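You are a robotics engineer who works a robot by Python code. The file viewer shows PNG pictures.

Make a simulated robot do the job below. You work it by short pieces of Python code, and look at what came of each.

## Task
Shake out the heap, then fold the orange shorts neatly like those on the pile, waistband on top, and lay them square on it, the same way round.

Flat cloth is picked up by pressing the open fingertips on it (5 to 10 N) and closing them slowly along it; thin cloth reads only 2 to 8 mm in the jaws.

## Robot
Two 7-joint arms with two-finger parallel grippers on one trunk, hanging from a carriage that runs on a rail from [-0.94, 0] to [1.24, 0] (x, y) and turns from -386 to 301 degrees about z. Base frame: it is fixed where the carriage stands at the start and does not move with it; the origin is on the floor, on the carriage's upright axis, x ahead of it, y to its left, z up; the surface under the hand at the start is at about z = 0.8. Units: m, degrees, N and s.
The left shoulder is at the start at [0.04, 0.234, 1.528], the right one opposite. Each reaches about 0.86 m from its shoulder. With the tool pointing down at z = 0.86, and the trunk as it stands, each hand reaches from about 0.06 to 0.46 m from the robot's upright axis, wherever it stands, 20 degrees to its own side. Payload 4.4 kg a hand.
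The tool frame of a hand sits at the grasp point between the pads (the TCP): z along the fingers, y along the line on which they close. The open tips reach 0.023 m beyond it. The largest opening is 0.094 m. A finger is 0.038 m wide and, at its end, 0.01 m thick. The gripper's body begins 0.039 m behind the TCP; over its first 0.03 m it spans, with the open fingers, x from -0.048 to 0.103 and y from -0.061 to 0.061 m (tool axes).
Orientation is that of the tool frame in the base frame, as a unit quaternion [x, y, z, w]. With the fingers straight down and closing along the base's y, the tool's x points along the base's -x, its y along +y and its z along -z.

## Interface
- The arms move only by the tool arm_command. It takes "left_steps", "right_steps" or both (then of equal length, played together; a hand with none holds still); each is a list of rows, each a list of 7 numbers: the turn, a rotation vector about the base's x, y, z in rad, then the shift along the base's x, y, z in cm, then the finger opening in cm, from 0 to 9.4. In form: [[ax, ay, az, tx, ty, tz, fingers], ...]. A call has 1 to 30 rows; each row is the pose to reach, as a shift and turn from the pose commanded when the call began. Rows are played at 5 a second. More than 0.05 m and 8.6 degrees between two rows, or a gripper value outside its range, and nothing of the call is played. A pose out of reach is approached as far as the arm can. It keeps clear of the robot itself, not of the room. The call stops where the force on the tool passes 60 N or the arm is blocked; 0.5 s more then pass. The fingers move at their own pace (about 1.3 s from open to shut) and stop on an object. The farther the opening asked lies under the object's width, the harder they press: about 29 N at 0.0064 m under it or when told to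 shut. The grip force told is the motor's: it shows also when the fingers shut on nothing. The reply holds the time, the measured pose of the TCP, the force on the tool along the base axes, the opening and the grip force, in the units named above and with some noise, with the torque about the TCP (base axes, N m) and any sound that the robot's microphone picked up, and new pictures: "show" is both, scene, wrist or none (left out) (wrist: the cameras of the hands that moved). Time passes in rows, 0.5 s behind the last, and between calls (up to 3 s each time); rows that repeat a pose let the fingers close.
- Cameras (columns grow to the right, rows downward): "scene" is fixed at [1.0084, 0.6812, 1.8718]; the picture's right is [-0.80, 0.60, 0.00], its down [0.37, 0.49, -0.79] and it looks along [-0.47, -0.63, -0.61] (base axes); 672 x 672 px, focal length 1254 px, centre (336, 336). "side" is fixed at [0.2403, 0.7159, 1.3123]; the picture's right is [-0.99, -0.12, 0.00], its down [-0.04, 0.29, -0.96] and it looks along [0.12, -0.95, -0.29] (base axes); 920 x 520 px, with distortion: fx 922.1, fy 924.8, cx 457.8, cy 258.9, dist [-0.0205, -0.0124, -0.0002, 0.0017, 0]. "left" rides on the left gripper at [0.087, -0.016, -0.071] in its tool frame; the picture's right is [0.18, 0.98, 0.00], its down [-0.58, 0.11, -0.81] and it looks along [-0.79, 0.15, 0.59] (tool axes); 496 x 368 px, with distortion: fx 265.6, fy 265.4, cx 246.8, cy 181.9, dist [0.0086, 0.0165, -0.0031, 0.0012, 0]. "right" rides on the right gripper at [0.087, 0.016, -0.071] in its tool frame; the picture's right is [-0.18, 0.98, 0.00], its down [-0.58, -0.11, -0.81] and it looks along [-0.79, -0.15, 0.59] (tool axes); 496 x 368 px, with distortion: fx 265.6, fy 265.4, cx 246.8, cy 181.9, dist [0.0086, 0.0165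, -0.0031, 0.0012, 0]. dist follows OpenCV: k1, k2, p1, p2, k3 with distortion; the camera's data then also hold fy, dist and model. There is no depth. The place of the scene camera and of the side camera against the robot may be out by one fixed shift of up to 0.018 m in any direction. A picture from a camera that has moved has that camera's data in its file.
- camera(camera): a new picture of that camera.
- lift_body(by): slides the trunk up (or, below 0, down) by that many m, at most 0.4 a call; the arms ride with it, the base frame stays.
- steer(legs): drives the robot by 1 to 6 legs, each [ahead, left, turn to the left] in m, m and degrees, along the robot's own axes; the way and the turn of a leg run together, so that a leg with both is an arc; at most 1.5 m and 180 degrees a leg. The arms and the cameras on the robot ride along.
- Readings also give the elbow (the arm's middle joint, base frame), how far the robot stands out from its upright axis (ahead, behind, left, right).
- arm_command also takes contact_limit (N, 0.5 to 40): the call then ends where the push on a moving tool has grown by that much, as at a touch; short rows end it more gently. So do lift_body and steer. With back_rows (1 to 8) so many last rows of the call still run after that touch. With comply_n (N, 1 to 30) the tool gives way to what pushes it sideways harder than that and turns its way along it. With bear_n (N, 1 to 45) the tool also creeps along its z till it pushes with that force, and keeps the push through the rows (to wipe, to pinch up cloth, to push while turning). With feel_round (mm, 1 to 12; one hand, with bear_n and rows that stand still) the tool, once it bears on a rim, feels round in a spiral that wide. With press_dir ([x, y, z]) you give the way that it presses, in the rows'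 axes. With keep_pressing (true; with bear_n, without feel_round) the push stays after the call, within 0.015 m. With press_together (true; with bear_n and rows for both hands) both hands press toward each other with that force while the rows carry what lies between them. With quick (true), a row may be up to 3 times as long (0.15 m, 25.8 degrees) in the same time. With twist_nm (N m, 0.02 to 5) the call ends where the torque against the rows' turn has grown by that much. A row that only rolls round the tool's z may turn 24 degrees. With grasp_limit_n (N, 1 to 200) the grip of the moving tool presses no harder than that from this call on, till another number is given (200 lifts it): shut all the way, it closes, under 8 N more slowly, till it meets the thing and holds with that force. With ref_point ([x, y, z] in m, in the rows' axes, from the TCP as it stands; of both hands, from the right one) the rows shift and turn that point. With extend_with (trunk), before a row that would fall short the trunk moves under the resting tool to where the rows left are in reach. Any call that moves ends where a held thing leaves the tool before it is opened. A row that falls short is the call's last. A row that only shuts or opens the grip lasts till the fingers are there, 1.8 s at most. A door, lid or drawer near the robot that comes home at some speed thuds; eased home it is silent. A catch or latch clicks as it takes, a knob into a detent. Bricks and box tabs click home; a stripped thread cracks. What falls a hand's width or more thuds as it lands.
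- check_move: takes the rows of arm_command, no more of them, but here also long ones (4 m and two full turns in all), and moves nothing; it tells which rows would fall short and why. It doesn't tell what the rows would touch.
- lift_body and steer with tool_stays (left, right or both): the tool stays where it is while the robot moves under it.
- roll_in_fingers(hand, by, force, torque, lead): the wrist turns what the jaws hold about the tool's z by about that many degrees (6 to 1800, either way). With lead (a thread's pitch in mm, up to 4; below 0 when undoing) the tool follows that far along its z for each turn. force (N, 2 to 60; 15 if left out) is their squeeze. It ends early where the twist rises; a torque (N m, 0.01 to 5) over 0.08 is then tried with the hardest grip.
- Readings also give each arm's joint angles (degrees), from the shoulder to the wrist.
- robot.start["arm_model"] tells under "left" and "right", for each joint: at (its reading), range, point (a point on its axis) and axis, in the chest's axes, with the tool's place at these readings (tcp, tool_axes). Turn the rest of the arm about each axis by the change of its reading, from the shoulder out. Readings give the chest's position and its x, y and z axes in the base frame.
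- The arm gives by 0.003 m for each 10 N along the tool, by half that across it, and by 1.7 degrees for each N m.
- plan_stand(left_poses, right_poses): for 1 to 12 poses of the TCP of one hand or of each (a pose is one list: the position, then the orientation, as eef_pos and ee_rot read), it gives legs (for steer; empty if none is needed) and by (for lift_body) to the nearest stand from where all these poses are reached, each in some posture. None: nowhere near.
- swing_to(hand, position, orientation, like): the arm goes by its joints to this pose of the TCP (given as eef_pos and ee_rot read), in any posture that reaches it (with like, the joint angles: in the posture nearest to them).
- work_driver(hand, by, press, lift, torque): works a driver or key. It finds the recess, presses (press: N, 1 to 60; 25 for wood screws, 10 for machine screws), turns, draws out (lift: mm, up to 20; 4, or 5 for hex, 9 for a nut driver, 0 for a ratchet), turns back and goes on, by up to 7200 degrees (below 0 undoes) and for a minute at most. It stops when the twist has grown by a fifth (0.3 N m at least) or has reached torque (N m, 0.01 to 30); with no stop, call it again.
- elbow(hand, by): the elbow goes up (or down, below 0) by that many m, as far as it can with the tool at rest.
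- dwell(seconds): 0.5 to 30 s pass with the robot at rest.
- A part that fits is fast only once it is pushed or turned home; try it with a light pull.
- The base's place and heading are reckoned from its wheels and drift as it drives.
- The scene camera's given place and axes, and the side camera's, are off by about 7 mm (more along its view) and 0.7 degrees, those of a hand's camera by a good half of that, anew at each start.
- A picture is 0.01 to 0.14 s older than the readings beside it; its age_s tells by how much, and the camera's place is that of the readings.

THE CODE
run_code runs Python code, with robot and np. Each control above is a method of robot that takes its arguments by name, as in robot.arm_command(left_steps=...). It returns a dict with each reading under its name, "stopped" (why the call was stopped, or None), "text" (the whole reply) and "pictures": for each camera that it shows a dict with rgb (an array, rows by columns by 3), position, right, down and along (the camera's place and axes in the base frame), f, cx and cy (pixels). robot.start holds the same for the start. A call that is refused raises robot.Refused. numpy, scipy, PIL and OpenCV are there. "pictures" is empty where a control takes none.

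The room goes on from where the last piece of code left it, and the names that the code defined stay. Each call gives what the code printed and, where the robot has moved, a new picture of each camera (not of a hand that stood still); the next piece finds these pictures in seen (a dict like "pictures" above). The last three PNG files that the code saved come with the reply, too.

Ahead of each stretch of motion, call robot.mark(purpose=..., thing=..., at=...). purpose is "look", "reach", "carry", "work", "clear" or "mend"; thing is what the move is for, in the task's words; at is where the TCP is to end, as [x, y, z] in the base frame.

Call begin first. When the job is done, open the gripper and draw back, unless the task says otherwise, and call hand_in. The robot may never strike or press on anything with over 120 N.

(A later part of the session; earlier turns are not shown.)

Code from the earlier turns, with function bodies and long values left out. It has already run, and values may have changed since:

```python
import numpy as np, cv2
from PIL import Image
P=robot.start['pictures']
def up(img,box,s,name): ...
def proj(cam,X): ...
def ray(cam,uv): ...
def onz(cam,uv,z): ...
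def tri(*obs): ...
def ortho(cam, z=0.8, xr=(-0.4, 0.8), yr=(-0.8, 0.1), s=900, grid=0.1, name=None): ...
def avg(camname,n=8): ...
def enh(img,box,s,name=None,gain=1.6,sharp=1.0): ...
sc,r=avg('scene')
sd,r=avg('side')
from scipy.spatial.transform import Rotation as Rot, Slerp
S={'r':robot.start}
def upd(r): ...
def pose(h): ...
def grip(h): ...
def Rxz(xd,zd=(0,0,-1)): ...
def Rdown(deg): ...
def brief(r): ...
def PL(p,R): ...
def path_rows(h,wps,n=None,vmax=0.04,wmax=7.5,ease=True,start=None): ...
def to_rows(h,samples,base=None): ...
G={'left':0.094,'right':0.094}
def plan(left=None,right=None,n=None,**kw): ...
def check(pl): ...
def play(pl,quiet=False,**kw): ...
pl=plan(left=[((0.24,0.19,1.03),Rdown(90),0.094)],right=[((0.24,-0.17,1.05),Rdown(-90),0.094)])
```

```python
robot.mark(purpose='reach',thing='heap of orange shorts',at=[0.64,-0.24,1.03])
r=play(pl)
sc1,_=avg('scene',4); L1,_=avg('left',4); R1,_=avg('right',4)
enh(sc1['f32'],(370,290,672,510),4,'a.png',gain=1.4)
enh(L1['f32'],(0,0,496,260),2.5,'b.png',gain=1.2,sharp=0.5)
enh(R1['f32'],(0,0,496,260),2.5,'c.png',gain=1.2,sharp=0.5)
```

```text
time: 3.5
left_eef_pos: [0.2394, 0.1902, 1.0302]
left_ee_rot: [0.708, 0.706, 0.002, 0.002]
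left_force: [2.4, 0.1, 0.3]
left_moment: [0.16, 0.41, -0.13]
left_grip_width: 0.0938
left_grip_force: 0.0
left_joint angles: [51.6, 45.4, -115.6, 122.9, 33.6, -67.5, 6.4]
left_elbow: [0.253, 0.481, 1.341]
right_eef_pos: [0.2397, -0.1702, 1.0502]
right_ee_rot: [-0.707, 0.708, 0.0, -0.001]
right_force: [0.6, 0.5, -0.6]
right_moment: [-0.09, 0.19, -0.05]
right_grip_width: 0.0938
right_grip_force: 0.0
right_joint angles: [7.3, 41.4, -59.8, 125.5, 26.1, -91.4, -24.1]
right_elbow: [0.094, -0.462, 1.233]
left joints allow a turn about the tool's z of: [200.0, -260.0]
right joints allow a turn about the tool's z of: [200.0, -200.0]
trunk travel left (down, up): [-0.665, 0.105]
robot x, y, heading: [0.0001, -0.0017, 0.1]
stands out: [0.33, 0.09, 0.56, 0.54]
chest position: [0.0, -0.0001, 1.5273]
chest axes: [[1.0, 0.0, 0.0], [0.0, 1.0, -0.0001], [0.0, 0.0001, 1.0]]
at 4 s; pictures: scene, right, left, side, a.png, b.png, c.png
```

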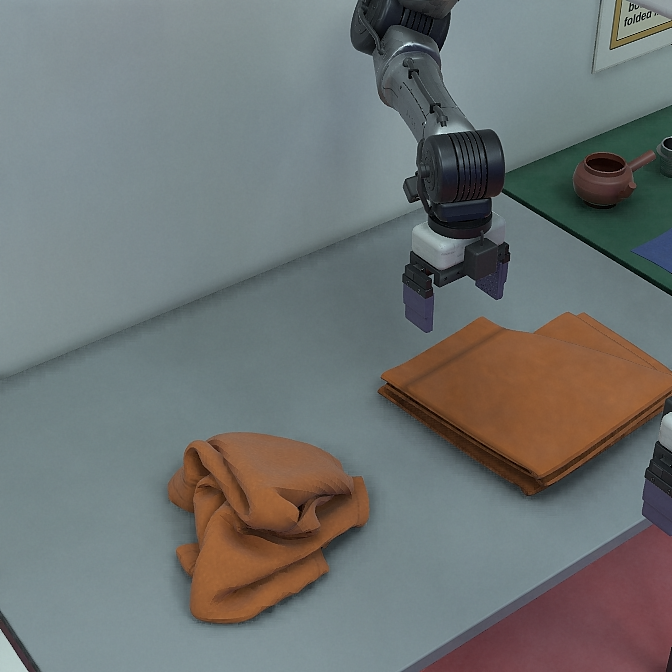

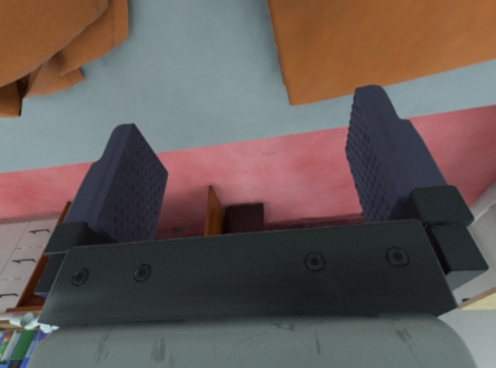

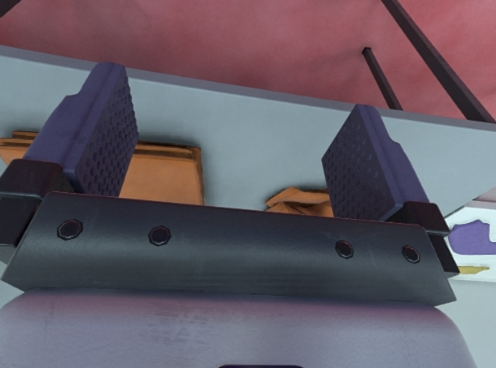

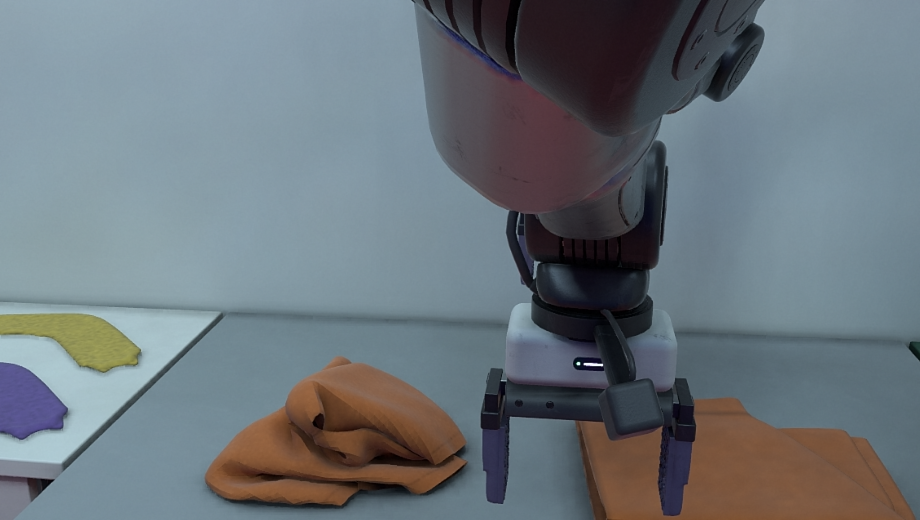

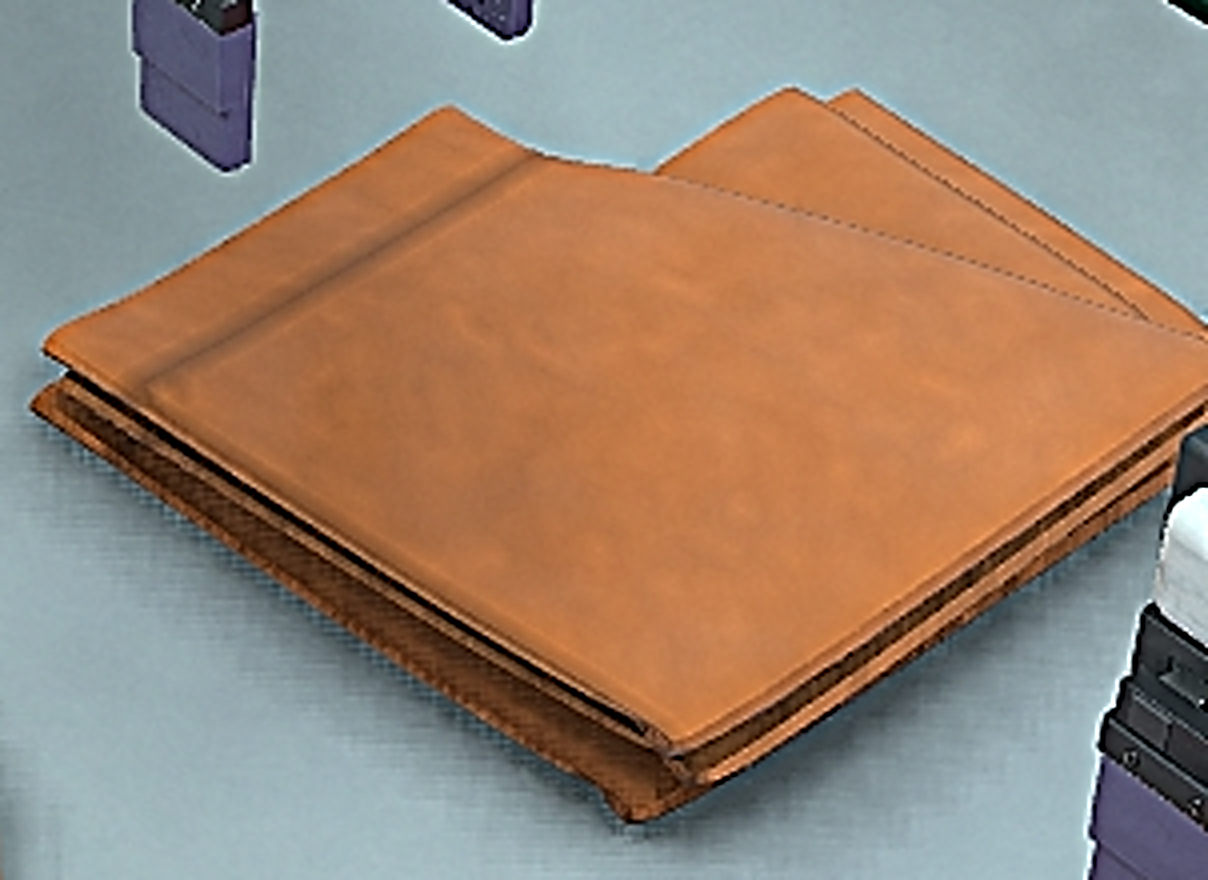

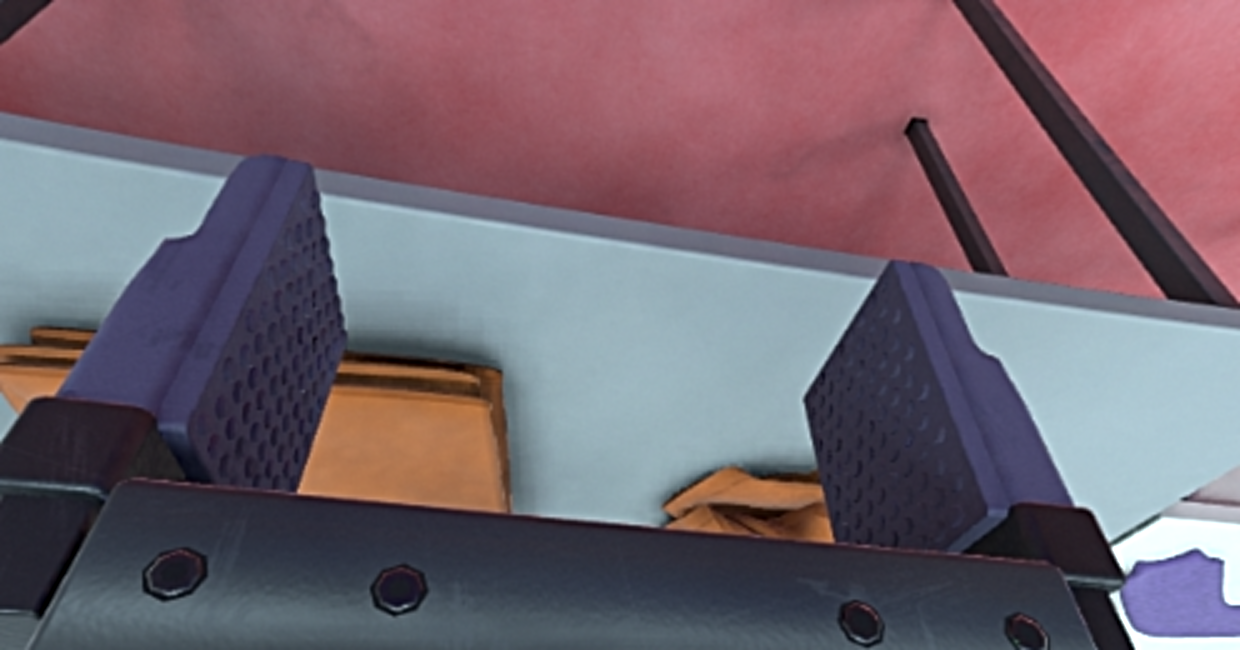

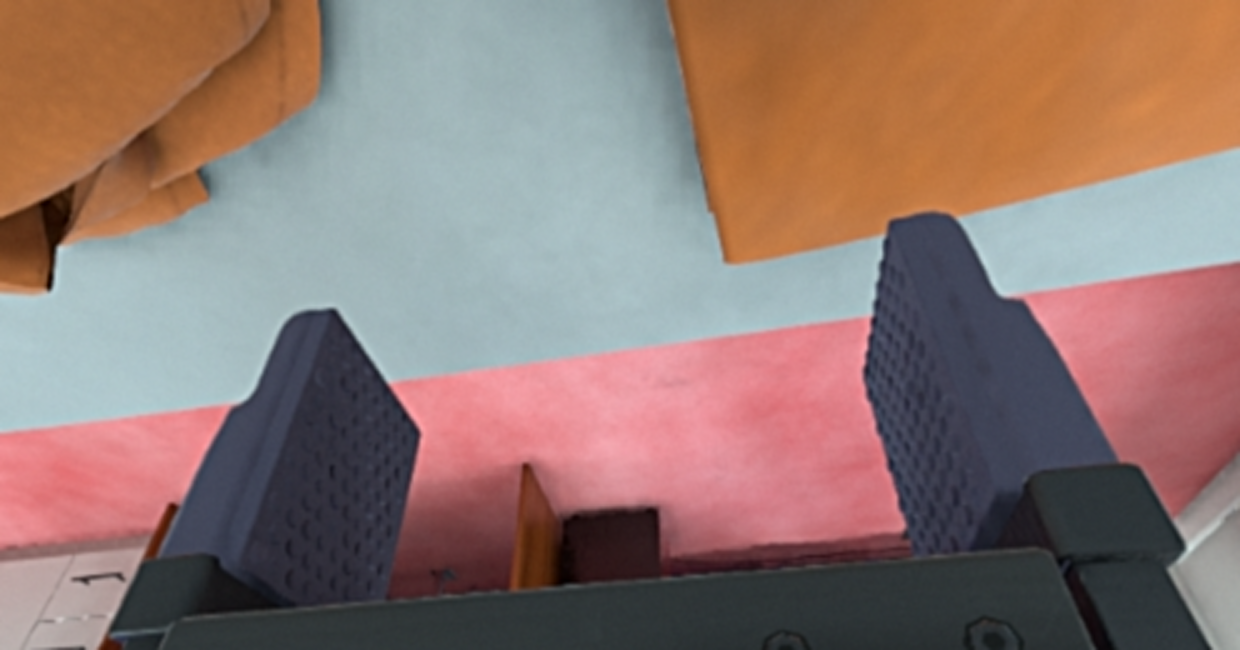

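```python
r=upd(robot.steer(legs=[[0.45,0,0],[0,0,-90]])); print(r['text'])
L2,_=avg('left',4); R2,_=avg('right',4)
enh(L2['f32'],(0,0,496,260),2.5,'b.png',gain=1.3,sharp=0.8)
enh(R2['f32'],(0,0,496,260),2.5,'c.png',gain=1.3,sharp=0.8)
```

```text
time: 9.9
left_eef_pos: [0.6462, -0.2331, 1.0303]
left_ee_rot: [1.0, 0.017, 0.0, 0.003]
left_force: [0.1, -3.7, -0.1]
left_moment: [0.47, 0.04, -0.19]
left_grip_width: 0.0938
left_grip_force: 0.0
left_joint angles: [51.6, 45.3, -115.6, 122.8, 33.7, -67.6, 6.4]
left_elbow: [0.937, -0.237, 1.341]
right_eef_pos: [0.2862, -0.2456, 1.0501]
right_ee_rot: [-0.015, 1.0, 0.001, 0.0]
right_force: [1.1, -0.4, 0.1]
right_moment: [0.15, 0.16, -0.01]
right_grip_width: 0.0938
right_grip_force: 0.1
right_joint angles: [7.3, 41.4, -59.7, 125.4, 26.2, -91.3, -24.1]
right_elbow: [-0.01, -0.109, 1.233]
trunk travel left (down, up): [-0.664, 0.106]
robot x, y, heading: [0.4511, -0.001, -88.3]
stands out: [0.33, 0.09, 0.56, 0.54]
chest position: [0.4482, 0.0001, 1.5273]
chest axes: [[0.0337, -0.9994, 0.0], [0.9994, 0.0337, 0.0], [0.0, 0.0, 1.0]]
at 10 s; pictures: scene, right, left, side, b.png, c.png
```

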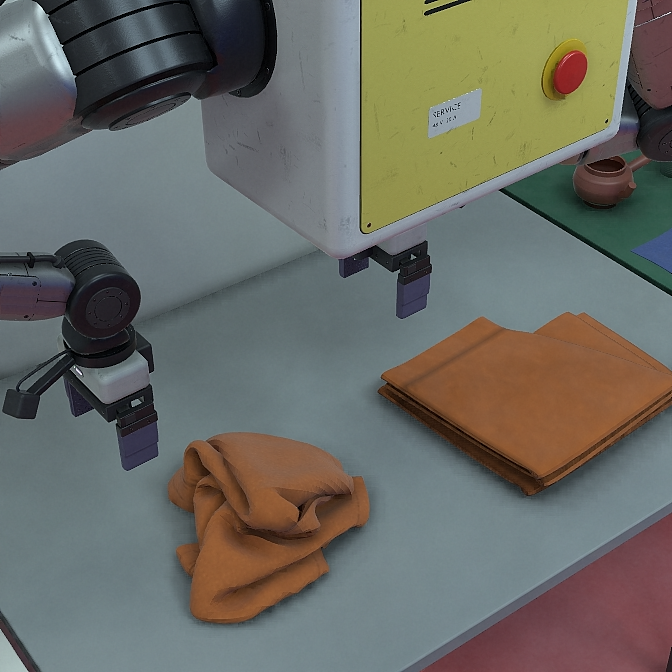

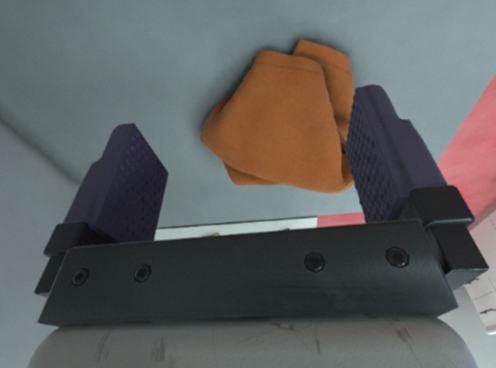

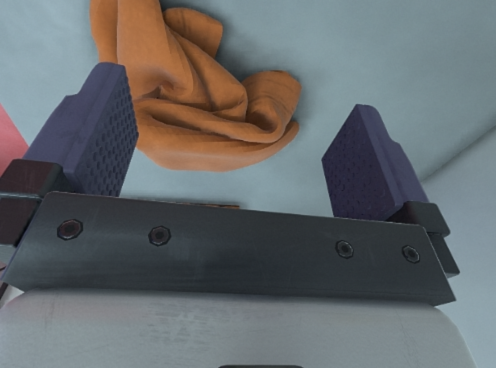

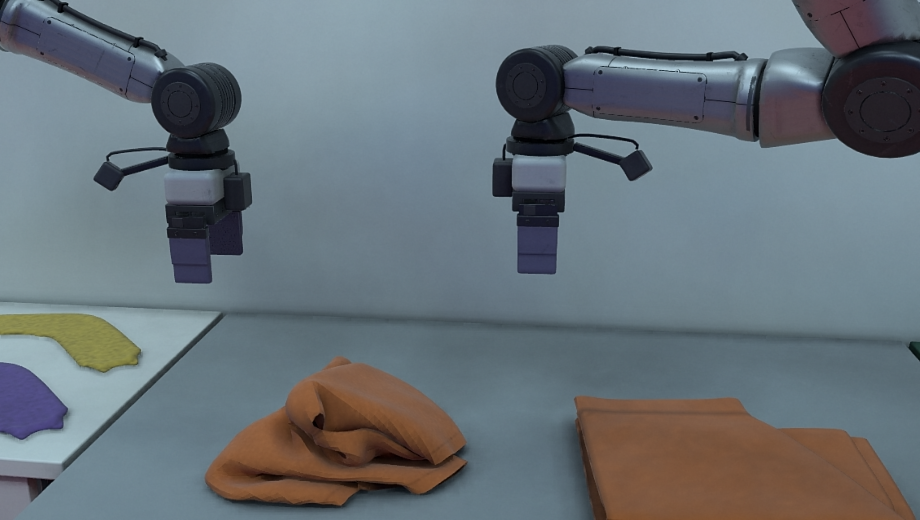

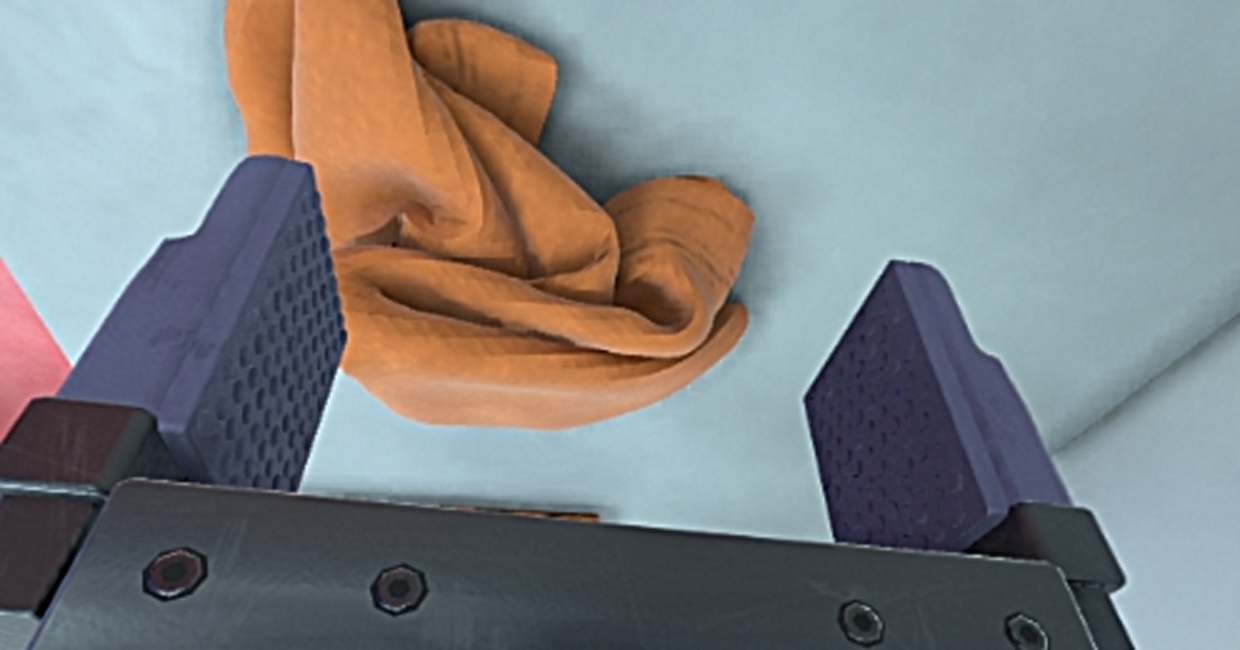

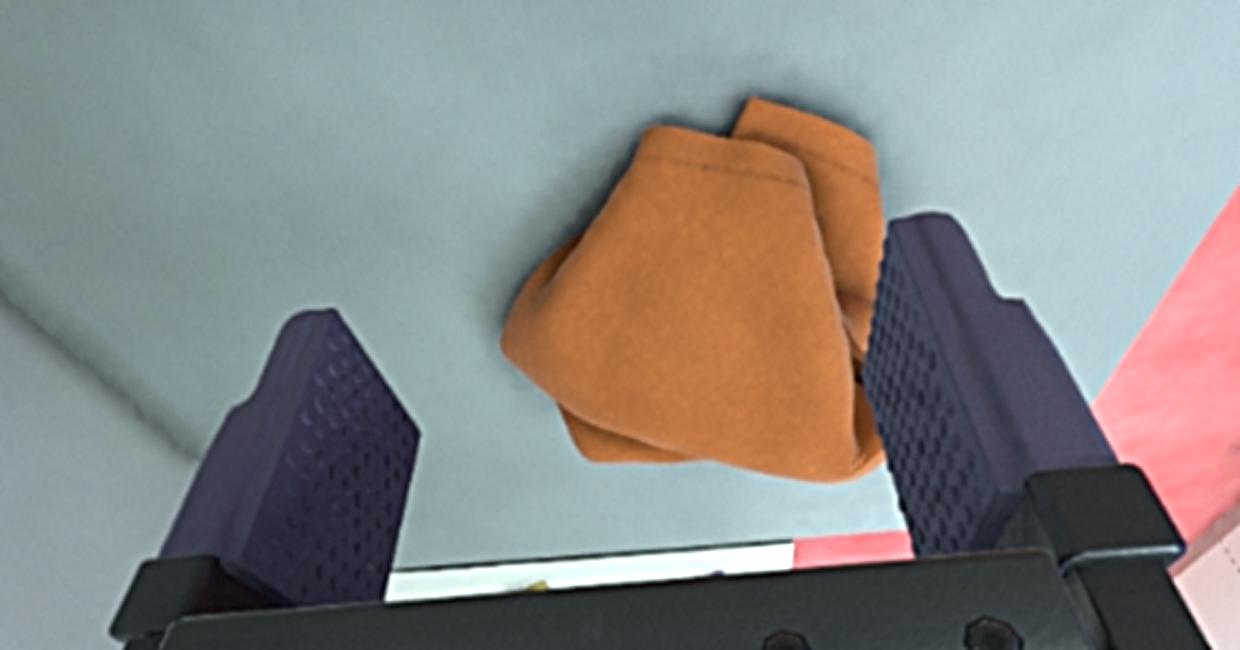

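```python
L2,_=avg('left',16); sc2,_=avg('scene',16); sd2,_=avg('side',4)
enh(L2['f32'],(140,0,320,150),7,'b.png',gain=1.5,sharp=1.2)
enh(sc2['f32'],(155,425,255,595),7,'a.png',gain=1.7,sharp=1.2)
print(tri((L2,(222.5,25)),(sc2,(176,549))))
print(tri((L2,(301,86)),(sc2,(168,487))))
print(tri((L2,(287,72)),(sc2,(169,499))))
ortho(L2,z=0.815,xr=(0.35,0.7),yr=(-0.42,-0.05),s=2500,grid=0.05,name='c.png');
```

```text
(array([ 0.58053785, -0.21969251,  0.79125261]), array([0.0145, 0.0145]))
(array([ 0.51031673, -0.35017032,  0.75007025]), array([0.0079, 0.0079]))
(array([ 0.52971627, -0.3187274 ,  0.76205067]), array([0.0117, 0.0117]))
at 10 s; pictures: b.png, a.png, c.png
```

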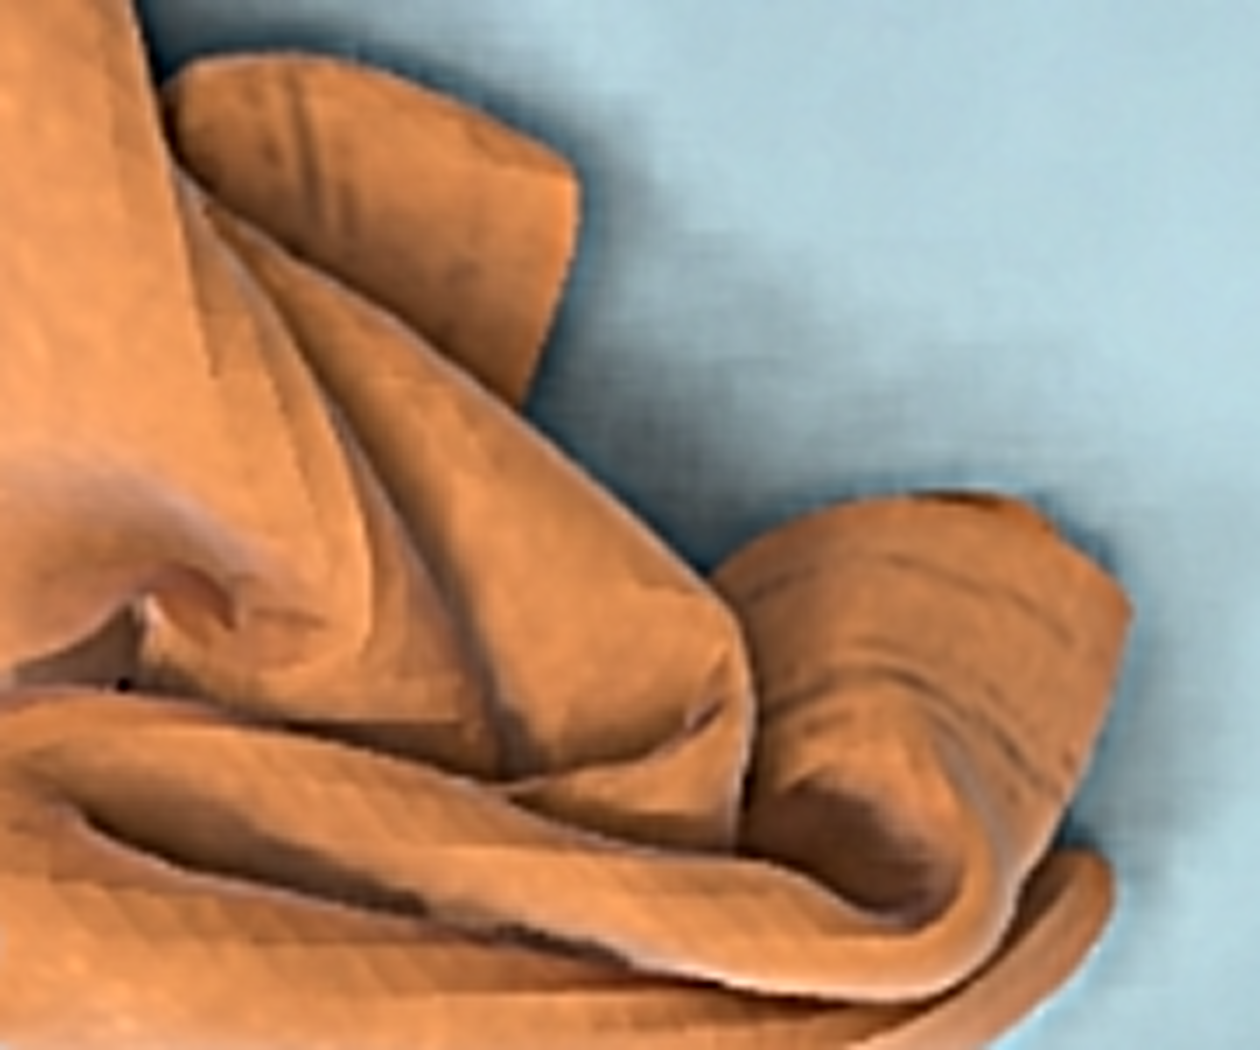

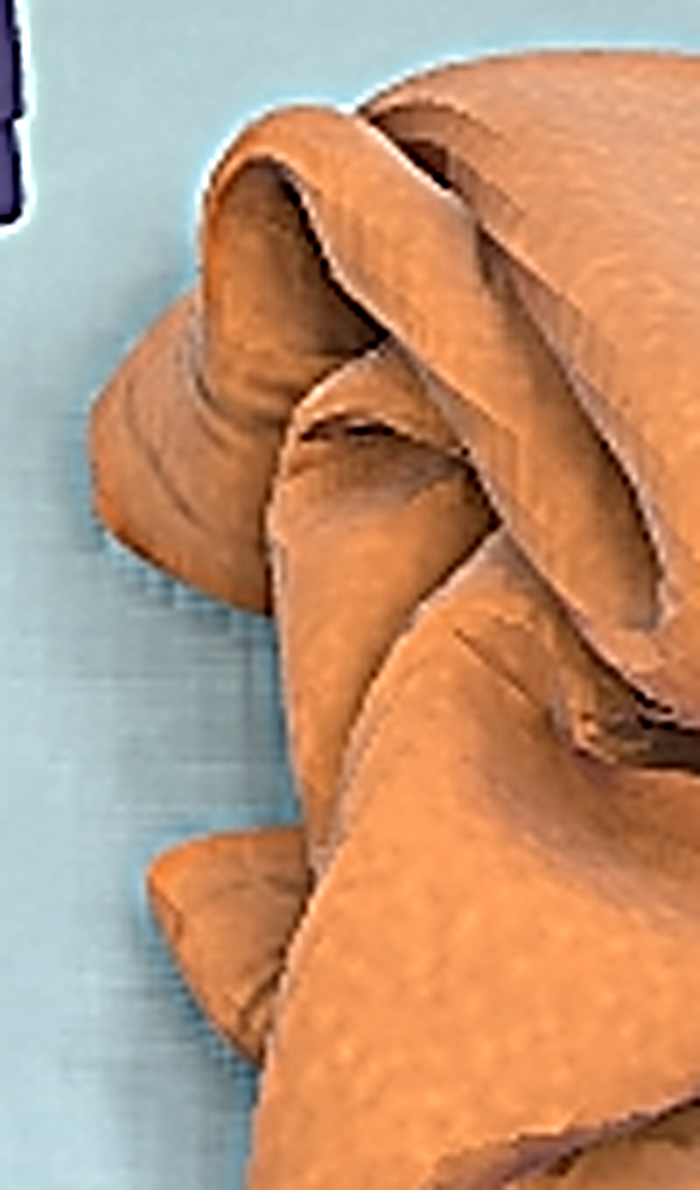

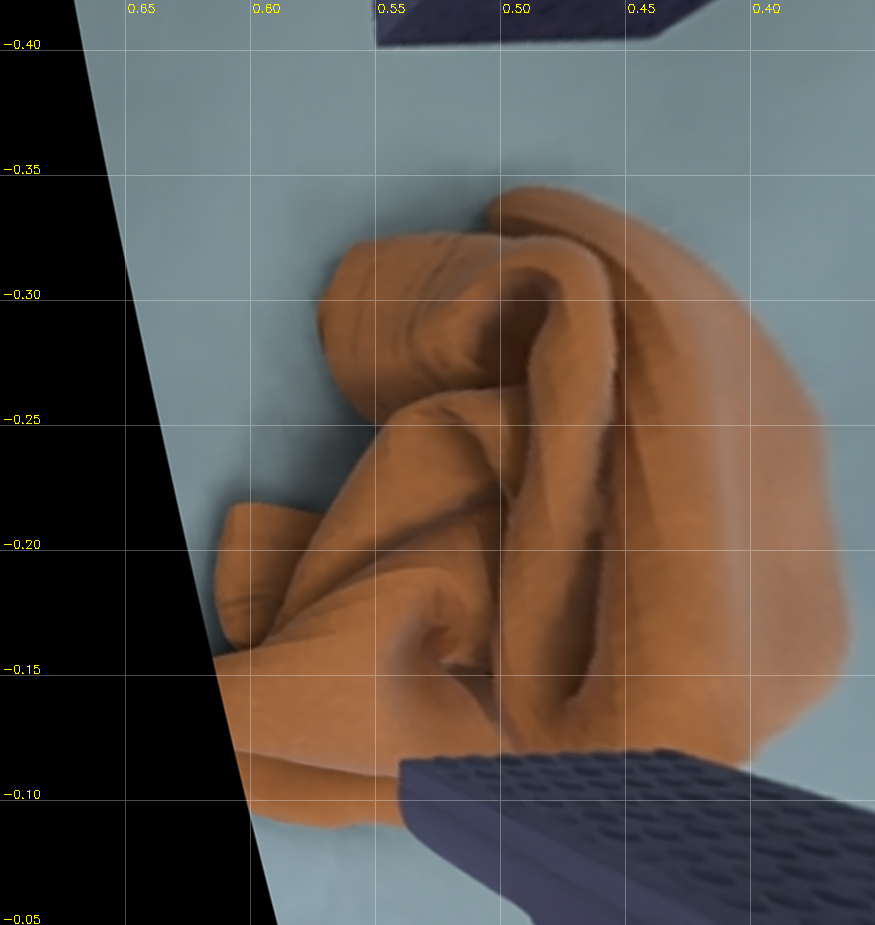

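```python
def tipcorners(p,R,w):
    out={}
    for sy in (1,-1):
        for sx in (1,-1):
            for k,yy in (('in',w/2),('out',w/2+0.01)):
                out[(sy,sx,k)]=np.array(p)+R.apply([sx*0.019,sy*yy,0.023])
    return out
def overlay(cam,poses,s=5,half=55):
    tiles=[]
    for p,R,w in poses:
        c,_=proj(cam,p); x0=int(c[0])-half; y0=int(c[1])-half
        H,W=cam['rgb'].shape[:2]
        x0=int(np.clip(x0,0,W-2*half)); y0=int(np.clip(y0,0,H-2*half))
        t=enh(cam['rgb'],(x0,y0,x0+2*half,y0+2*half),s,gain=1.5,sharp=0.3).copy()
        tc=tipcorners(p,R,w)
        for sy in (1,-1):
            q=[tc[(sy,1,'in')],tc[(sy,1,'out')],tc[(sy,-1,'out')],tc[(sy,-1,'in')]]
            uv,_=proj(cam,np.array(q)); uv=((uv-[x0,y0]+0.5)*s).astype(np.int32)
            cv2.polylines(t,[uv],True,(0,255,0) if sy>0 else (255,0,0),1)
        cv2.putText(t,f'{x0},{y0}',(5,15),0,0.5,(255,255,0),1)
        tiles.append(t)
    return np.hstack(tiles)
def PS(r): return [(np.array(r[h+'_eef_pos']),Rot.from_quat(r[h+'_ee_rot']),r[h+'_grip_width']) for h in ('left','right')]
r2=S['r']
Image.fromarray(np.vstack([overlay(sc2,PS(r2)),overlay(P['scene'],PS(robot.start))])).save('a.png')
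Image.fromarray(np.vstack([overlay(sd2,PS(r2)),overlay(P['side'],PS(robot.start))])).save('b.png')
```

```text
at 10 s; pictures: a.png, b.png
```

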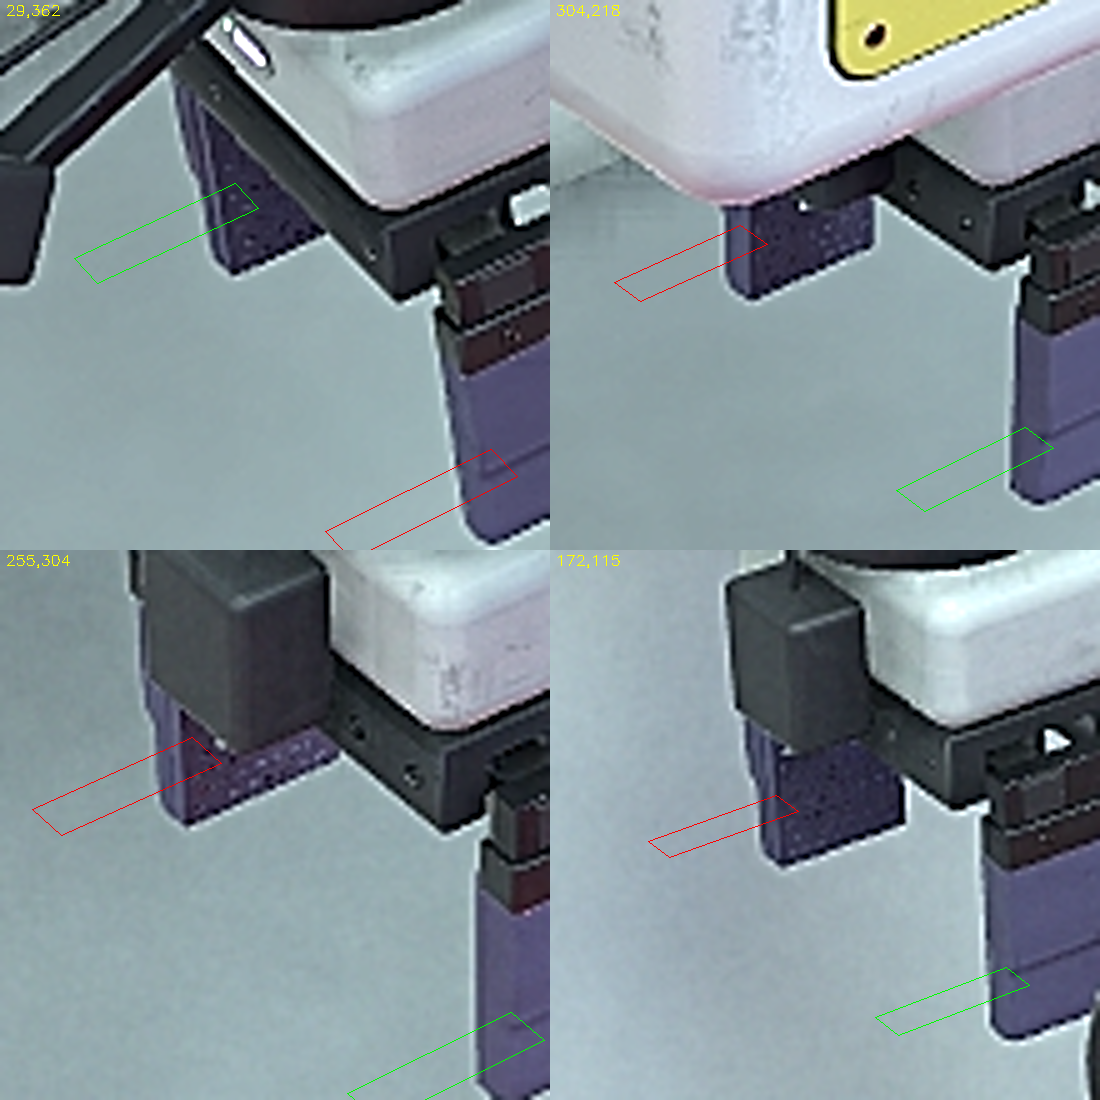

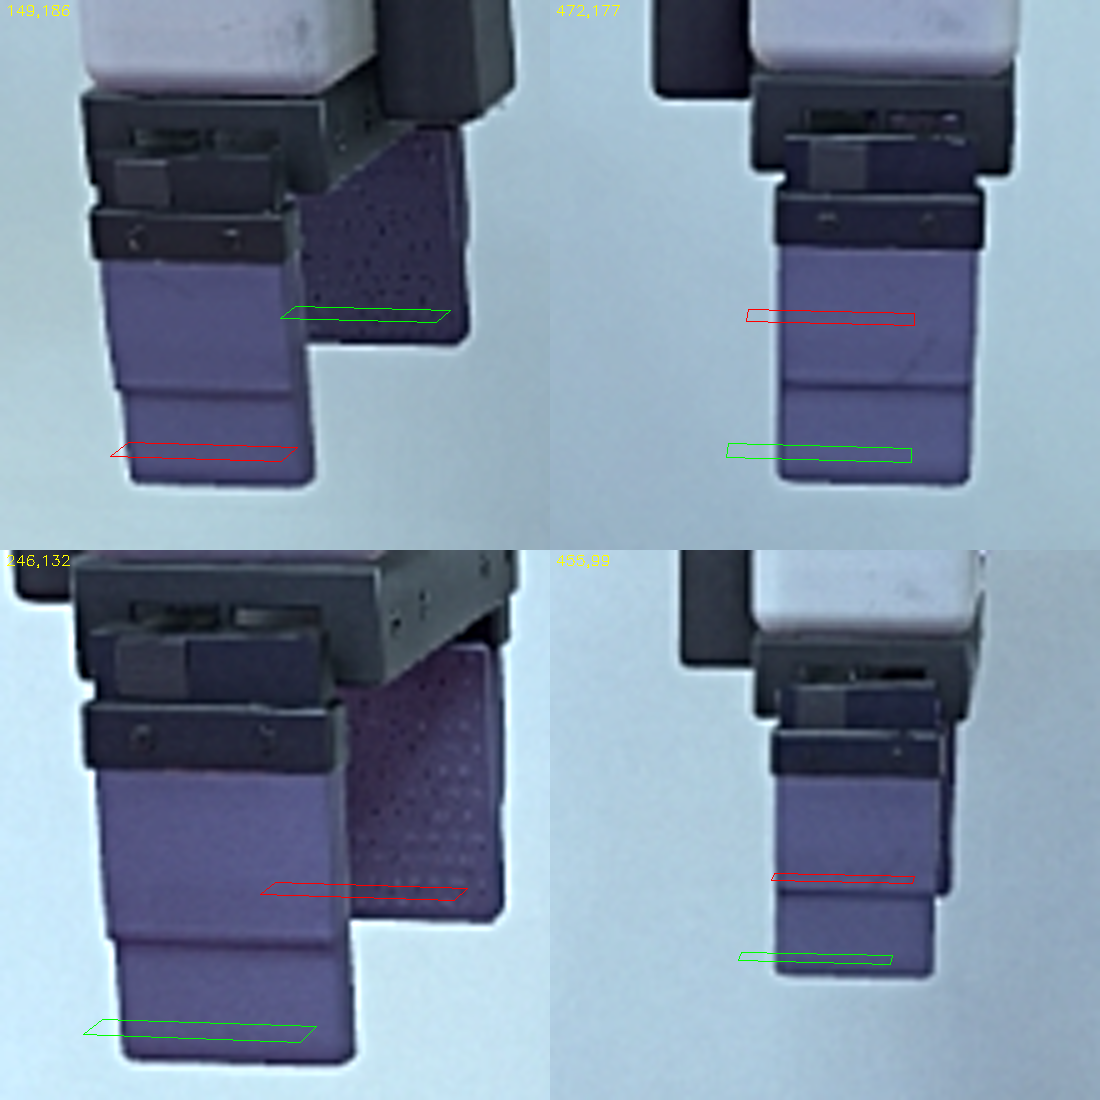

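```python
from scipy.optimize import least_squares
def corr(cam,t,w):
    c=dict(cam); Rw=Rot.from_rotvec(w)
    c['position']=cam['position']+t
    M=np.stack([cam['right'],cam['down'],cam['along']]); U,_,Vt=np.linalg.svd(M); M=U@Vt
    c['right'],c['down'],c['along']=Rw.apply(M)
    return c
def hcorr(cam,t,w):  # in camera axes
    M=np.stack([cam['right'],cam['down'],cam['along']],1)
    return corr(cam,M@t,M@w)
st=PS(robot.start); nw=PS(r2)
TIP=[ # cam, stand, pose, key, uv
('scene',1,nw[0],(1,1,'in'),(74.5,417.3)),('scene',1,nw[0],(-1,1,'out'),(126.5,471.1)),
('scene',1,nw[1],(-1,-1,'in'),(343.5,277.7)),('scene',1,nw[1],(-1,1,'in'),(368.5,266.7)),('scene',1,nw[1],(1,-1,'out'),(400.7,319.1)),
('scene',0,st[0],(-1,-1,'in'),(291.7,359.3)),('scene',0,st[0],(1,-1,'out'),(357,416)),
('scene',0,st[1],(-1,-1,'in'),(217.7,178.3)),('scene',0,st[1],(-1,1,'in'),(242.7,169.3)),('scene',0,st[1],(1,-1,'out'),(263.7,213.1)),
('side',1,nw[0],(-1,1,'out'),(174.7,282.5)),('side',1,nw[0],(-1,-1,'out'),(209.1,283.5)),('side',1,nw[0],(1,-1,'in'),(240.3,255.1)),
('side',1,nw[1],(1,-1,'out'),(517.3,273.1)),('side',1,nw[1],(1,1,'out'),(555.3,274.1)),
('side',0,st[0],(1,-1,'out'),(270.1,233.7)),('side',0,st[0],(1,1,'out'),(314.3,234.9)),('side',0,st[0],(-1,1,'in'),(344.3,206.1)),
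('side',0,st[1],(1,-1,'out'),(499.7,183.7)),('side',0,st[1],(1,1,'out'),(530.7,184.3))]
HC={'L1':('left',0,L1),'R1':('right',0,R1),'L2':('left',1,L2),'R2':('right',1,R2),'L0':('left',0,P['left']),'R0':('right',0,P['right'])}
FE={'A':[('scene',(482,316.5)),('side',(737,398))],
'B':[('scene',(380.5,376.5)),('side',(575,397))],
'C':[('scene',(329,570)),('side',(341.5,505.5)),('R1',(83,79))],
'D':[('scene',(361.5,476)),('side',(467.5,461.5)),('R2',(301,38.5))],
'E':[('scene',(176,550)),('L2',(222,24.5))],
'F':[('scene',(568,311.5)),('side',(845,430))],
'G':[('scene',(584,312.5)),('side',(866,439))],
'H':[('scene',(539,477)),('R1',(290.5,105)),('L1',(196,160))]}
HT=[('L2',nw[0],(-1,1,'in'),(125,64)),('L2',nw[0],(1,1,'in'),(357,103)),('L2',nw[0],(1,-1,'in'),(321,159)),('L2',nw[0],(-1,-1,'in'),(138.5,135)),
    ('R2',nw[1],(-1,1,'in'),(133.5,122.5)),('R2',nw[1],(-1,-1,'in'),(168.5,173)),('R2',nw[1],(1,1,'in'),(355,87)),('R2',nw[1],(1,-1,'in'),(345.5,148))]
names=list(FE)
def unpack(x):
    cams={'scene':corr(P['scene'],x[0:3]+x[12:15],x[3:6]),'side':corr(P['side'],x[6:9]+x[12:15],x[9:12])}
    d=x[15:18]; Rd=Rot.from_rotvec([0,0,d[2]]); td=np.array([d[0],d[1],0])
    for k,(h,stand,c) in HC.items():
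        o=18 if h=='left' else 24
        c=hcorr(c,x[o:o+3],x[o+3:o+6])
        if stand==0:
            c=corr(c,Rd.apply(c['position'])+td-c['position'],[0,0,d[2]])
        cams[k]=c
    return cams,Rd,td
def res(x,show=False):
    cams,Rd,td=unpack(x); out=[]
    for cn,stand,ps,key,uv in TIP:
        X=tipcorners(*ps)[key]
        if stand==0: X=Rd.apply(X)+td
        e=proj(cams[cn],X)[0]-uv; out+=list(e/1.2)
        if show: print(cn,stand,key,e.round(1))
    for cn,ps,key,uv in HT:
        e=proj(cams[cn],tipcorners(*ps)[key])[0]-uv; out+=list(e/3)
        if show: print(cn,key,e.round(1))
    for i,n in enumerate(names):
        X=x[30+3*i:33+3*i]
        for cn,uv in FE[n]:
            e=proj(cams[cn],X)[0]-uv; out+=list(e/1.2)
            if show: print(n,cn,X.round(4),e.round(1))
    sg=np.array([0.007]*3+[0.012]*3+[0.007]*3+[0.012]*3+[0.01]*3+[0.005,0.002,0.008]+([0.004]*3+[0.007]*3)*2)
    return np.concatenate([out,x[:30]/sg])
cams0,_,_=unpack(np.zeros(30))
x0=np.concatenate([np.zeros(30)]+[tri(*[(cams0[c],uv) for c,uv in FE[n]])[0] for n in names])
sol=least_squares(res,x0,loss='soft_l1'); XC=sol.x; res(XC,True); print(XC[:30].round(4).reshape(-1,3))
```

```text
scene 1 (1, 1, 'in') [ 0.4 -0.2]
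scene 1 (-1, 1, 'out') [-0.4  0.2]
scene 1 (-1, -1, 'in') [0.1 0.5]
scene 1 (-1, 1, 'in') [0.1 0.2]
scene 1 (1, -1, 'out') [0.2 0.2]
scene 0 (-1, -1, 'in') [0.7 0.1]
scene 0 (1, -1, 'out') [-0.5 -0.4]
scene 0 (-1, -1, 'in') [-0.3 -0.2]
scene 0 (-1, 1, 'in') [ 0.  -0.4]
scene 0 (1, -1, 'out') [-0.3 -0. ]
side 1 (-1, 1, 'out') [-0.1  0. ]
side 1 (-1, -1, 'out') [ 0.5 -0. ]
side 1 (1, -1, 'in') [-0.  -0.4]
side 1 (1, -1, 'out') [ 0.  -0.2]
side 1 (1, 1, 'out') [-0.2 -0.2]
side 0 (1, -1, 'out') [-0.3  0.1]
side 0 (1, 1, 'out') [0.  0.3]
side 0 (-1, 1, 'in') [-0.  -0.3]
side 0 (1, -1, 'out') [-0.   0.1]
side 0 (1, 1, 'out') [-0.1  0.2]
L2 (-1, 1, 'in') [ 0.4 -0.6]
L2 (1, 1, 'in') [-0.3 -0.8]
L2 (1, -1, 'in') [-0.6  0.8]
L2 (-1, -1, 'in') [1.2 1.4]
R2 (-1, 1, 'in') [ 1.1 -1.8]
R2 (-1, -1, 'in') [ 1.6 -0.1]
R2 (1, 1, 'in') [-0.1 -0.8]
R2 (1, -1, 'in') [-1.1  3.8]
A scene [ 0.0507 -0.3169  0.8422] [ 0.1 -0.3]
A side [ 0.0507 -0.3169  0.8422] [-0.2  0.2]
B scene [ 0.2394 -0.3019  0.8395] [ 0.2 -1.1]
B side [ 0.2394 -0.3019  0.8395] [-0.5  0.7]
C scene [ 0.4718 -0.0985  0.8029] [0.  0.5]
C side [ 0.4718 -0.0985  0.8029] [ 0.4 -0.2]
C R1 [ 0.4718 -0.0985  0.8029] [-0.3  0.1]
D scene [ 0.3539 -0.1936  0.8081] [-0.5  0.3]
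D side [ 0.3539 -0.1936  0.8081] [ 0.4 -0.2]
D R2 [ 0.3539 -0.1936  0.8081] [ 0.2 -0.1]
E scene [ 0.5977 -0.2218  0.8107] [-0.1  0.1]
E L2 [ 0.5977 -0.2218  0.8107] [-0.   0.2]
F scene [-0.0566 -0.2584  0.8373] [-0.  0.]
F side [-0.0566 -0.2584  0.8373] [ 0. -0.]
G scene [-0.076  -0.2462  0.8339] [-0.1  0.2]
G side [-0.076  -0.2462  0.8339] [ 0.1 -0.1]
H scene [ 0.2087 -0.039   0.8427] [ 0.2 -0.1]
H R1 [ 0.2087 -0.039   0.8427] [-0.4 -0.1]
H L1 [ 0.2087 -0.039   0.8427] [-0.1  0. ]
[[ 0.0059  0.0049  0.0017]
 [-0.0071 -0.0018  0.0034]
 [-0.0004 -0.0107 -0.0017]
 [-0.0016 -0.001  -0.0043]
 [ 0.0158 -0.0041  0.0001]
 [ 0.0004  0.0004 -0.0005]
 [ 0.002   0.0044  0.0049]
 [-0.0034 -0.     -0.0005]
 [ 0.0009 -0.0027  0.0012]
 [ 0.0014 -0.0026  0.0002]]
at 10 s; pictures: none, as the robot has not moved
```

```python
def fix(cam,name):
    x=XC
    if name=='scene': return corr(cam,x[0:3]+x[12:15],x[3:6])
    if name=='side': return corr(cam,x[6:9]+x[12:15],x[9:12])
    o=18 if name=='left' else 24
    return hcorr(cam,x[o:o+3],x[o+3:o+6])
def shot(name,n=4): return fix(avg(name,n)[0],name)
SC2=fix(sc2,'scene'); SD2=fix(sd2,'side'); L2c=fix(L2,'left'); R2c=fix(R2,'right')
a=ortho(SC2,z=0.842,xr=(-0.15,0.3),yr=(-0.38,0.03),s=1500,grid=0.05)
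b=ortho(SD2,z=0.842,xr=(-0.15,0.3),yr=(-0.38,0.03),s=1500,grid=0.05)
Image.fromarray(np.clip(np.hstack([a,b])*1.4,0,255).astype(np.uint8)).save('a.png')
a=ortho(SC2,z=0.81,xr=(0.3,0.7),yr=(-0.42,-0.03),s=1500,grid=0.05)
b=ortho(L2c,z=0.81,xr=(0.3,0.7),yr=(-0.42,-0.03),s=1500,grid=0.05)
Image.fromarray(np.clip(np.hstack([a,b])*1.4,0,255).astype(np.uint8)).save('b.png')
ortho(SC2,z=0.8,xr=(-0.4,0.9),yr=(-0.75,0.15),s=900,name='c.png')
for a,b in [((301,86),(168,486)),((287,72),(169,499)),((243,82),(192,511)),((284,140),(198,441)),((168,9),(192,576))]:
    print(tri((L2c,a),(SC2,b)))
```

```text
(array([ 0.54343439, -0.33159114,  0.79762323]), array([0.0027, 0.0027]))
(array([ 0.55718788, -0.30741962,  0.80022742]), array([0.0005, 0.0005]))
(array([ 0.55337332, -0.25303005,  0.82622783]), array([0.0041, 0.0041]))
(array([ 0.50633634, -0.31495571,  0.86310602]), array([0.002, 0.002]))
(array([ 0.60566268, -0.17005343,  0.82048963]), array([0.0012, 0.0012]))
at 10 s; pictures: a.png, b.png, c.png
```

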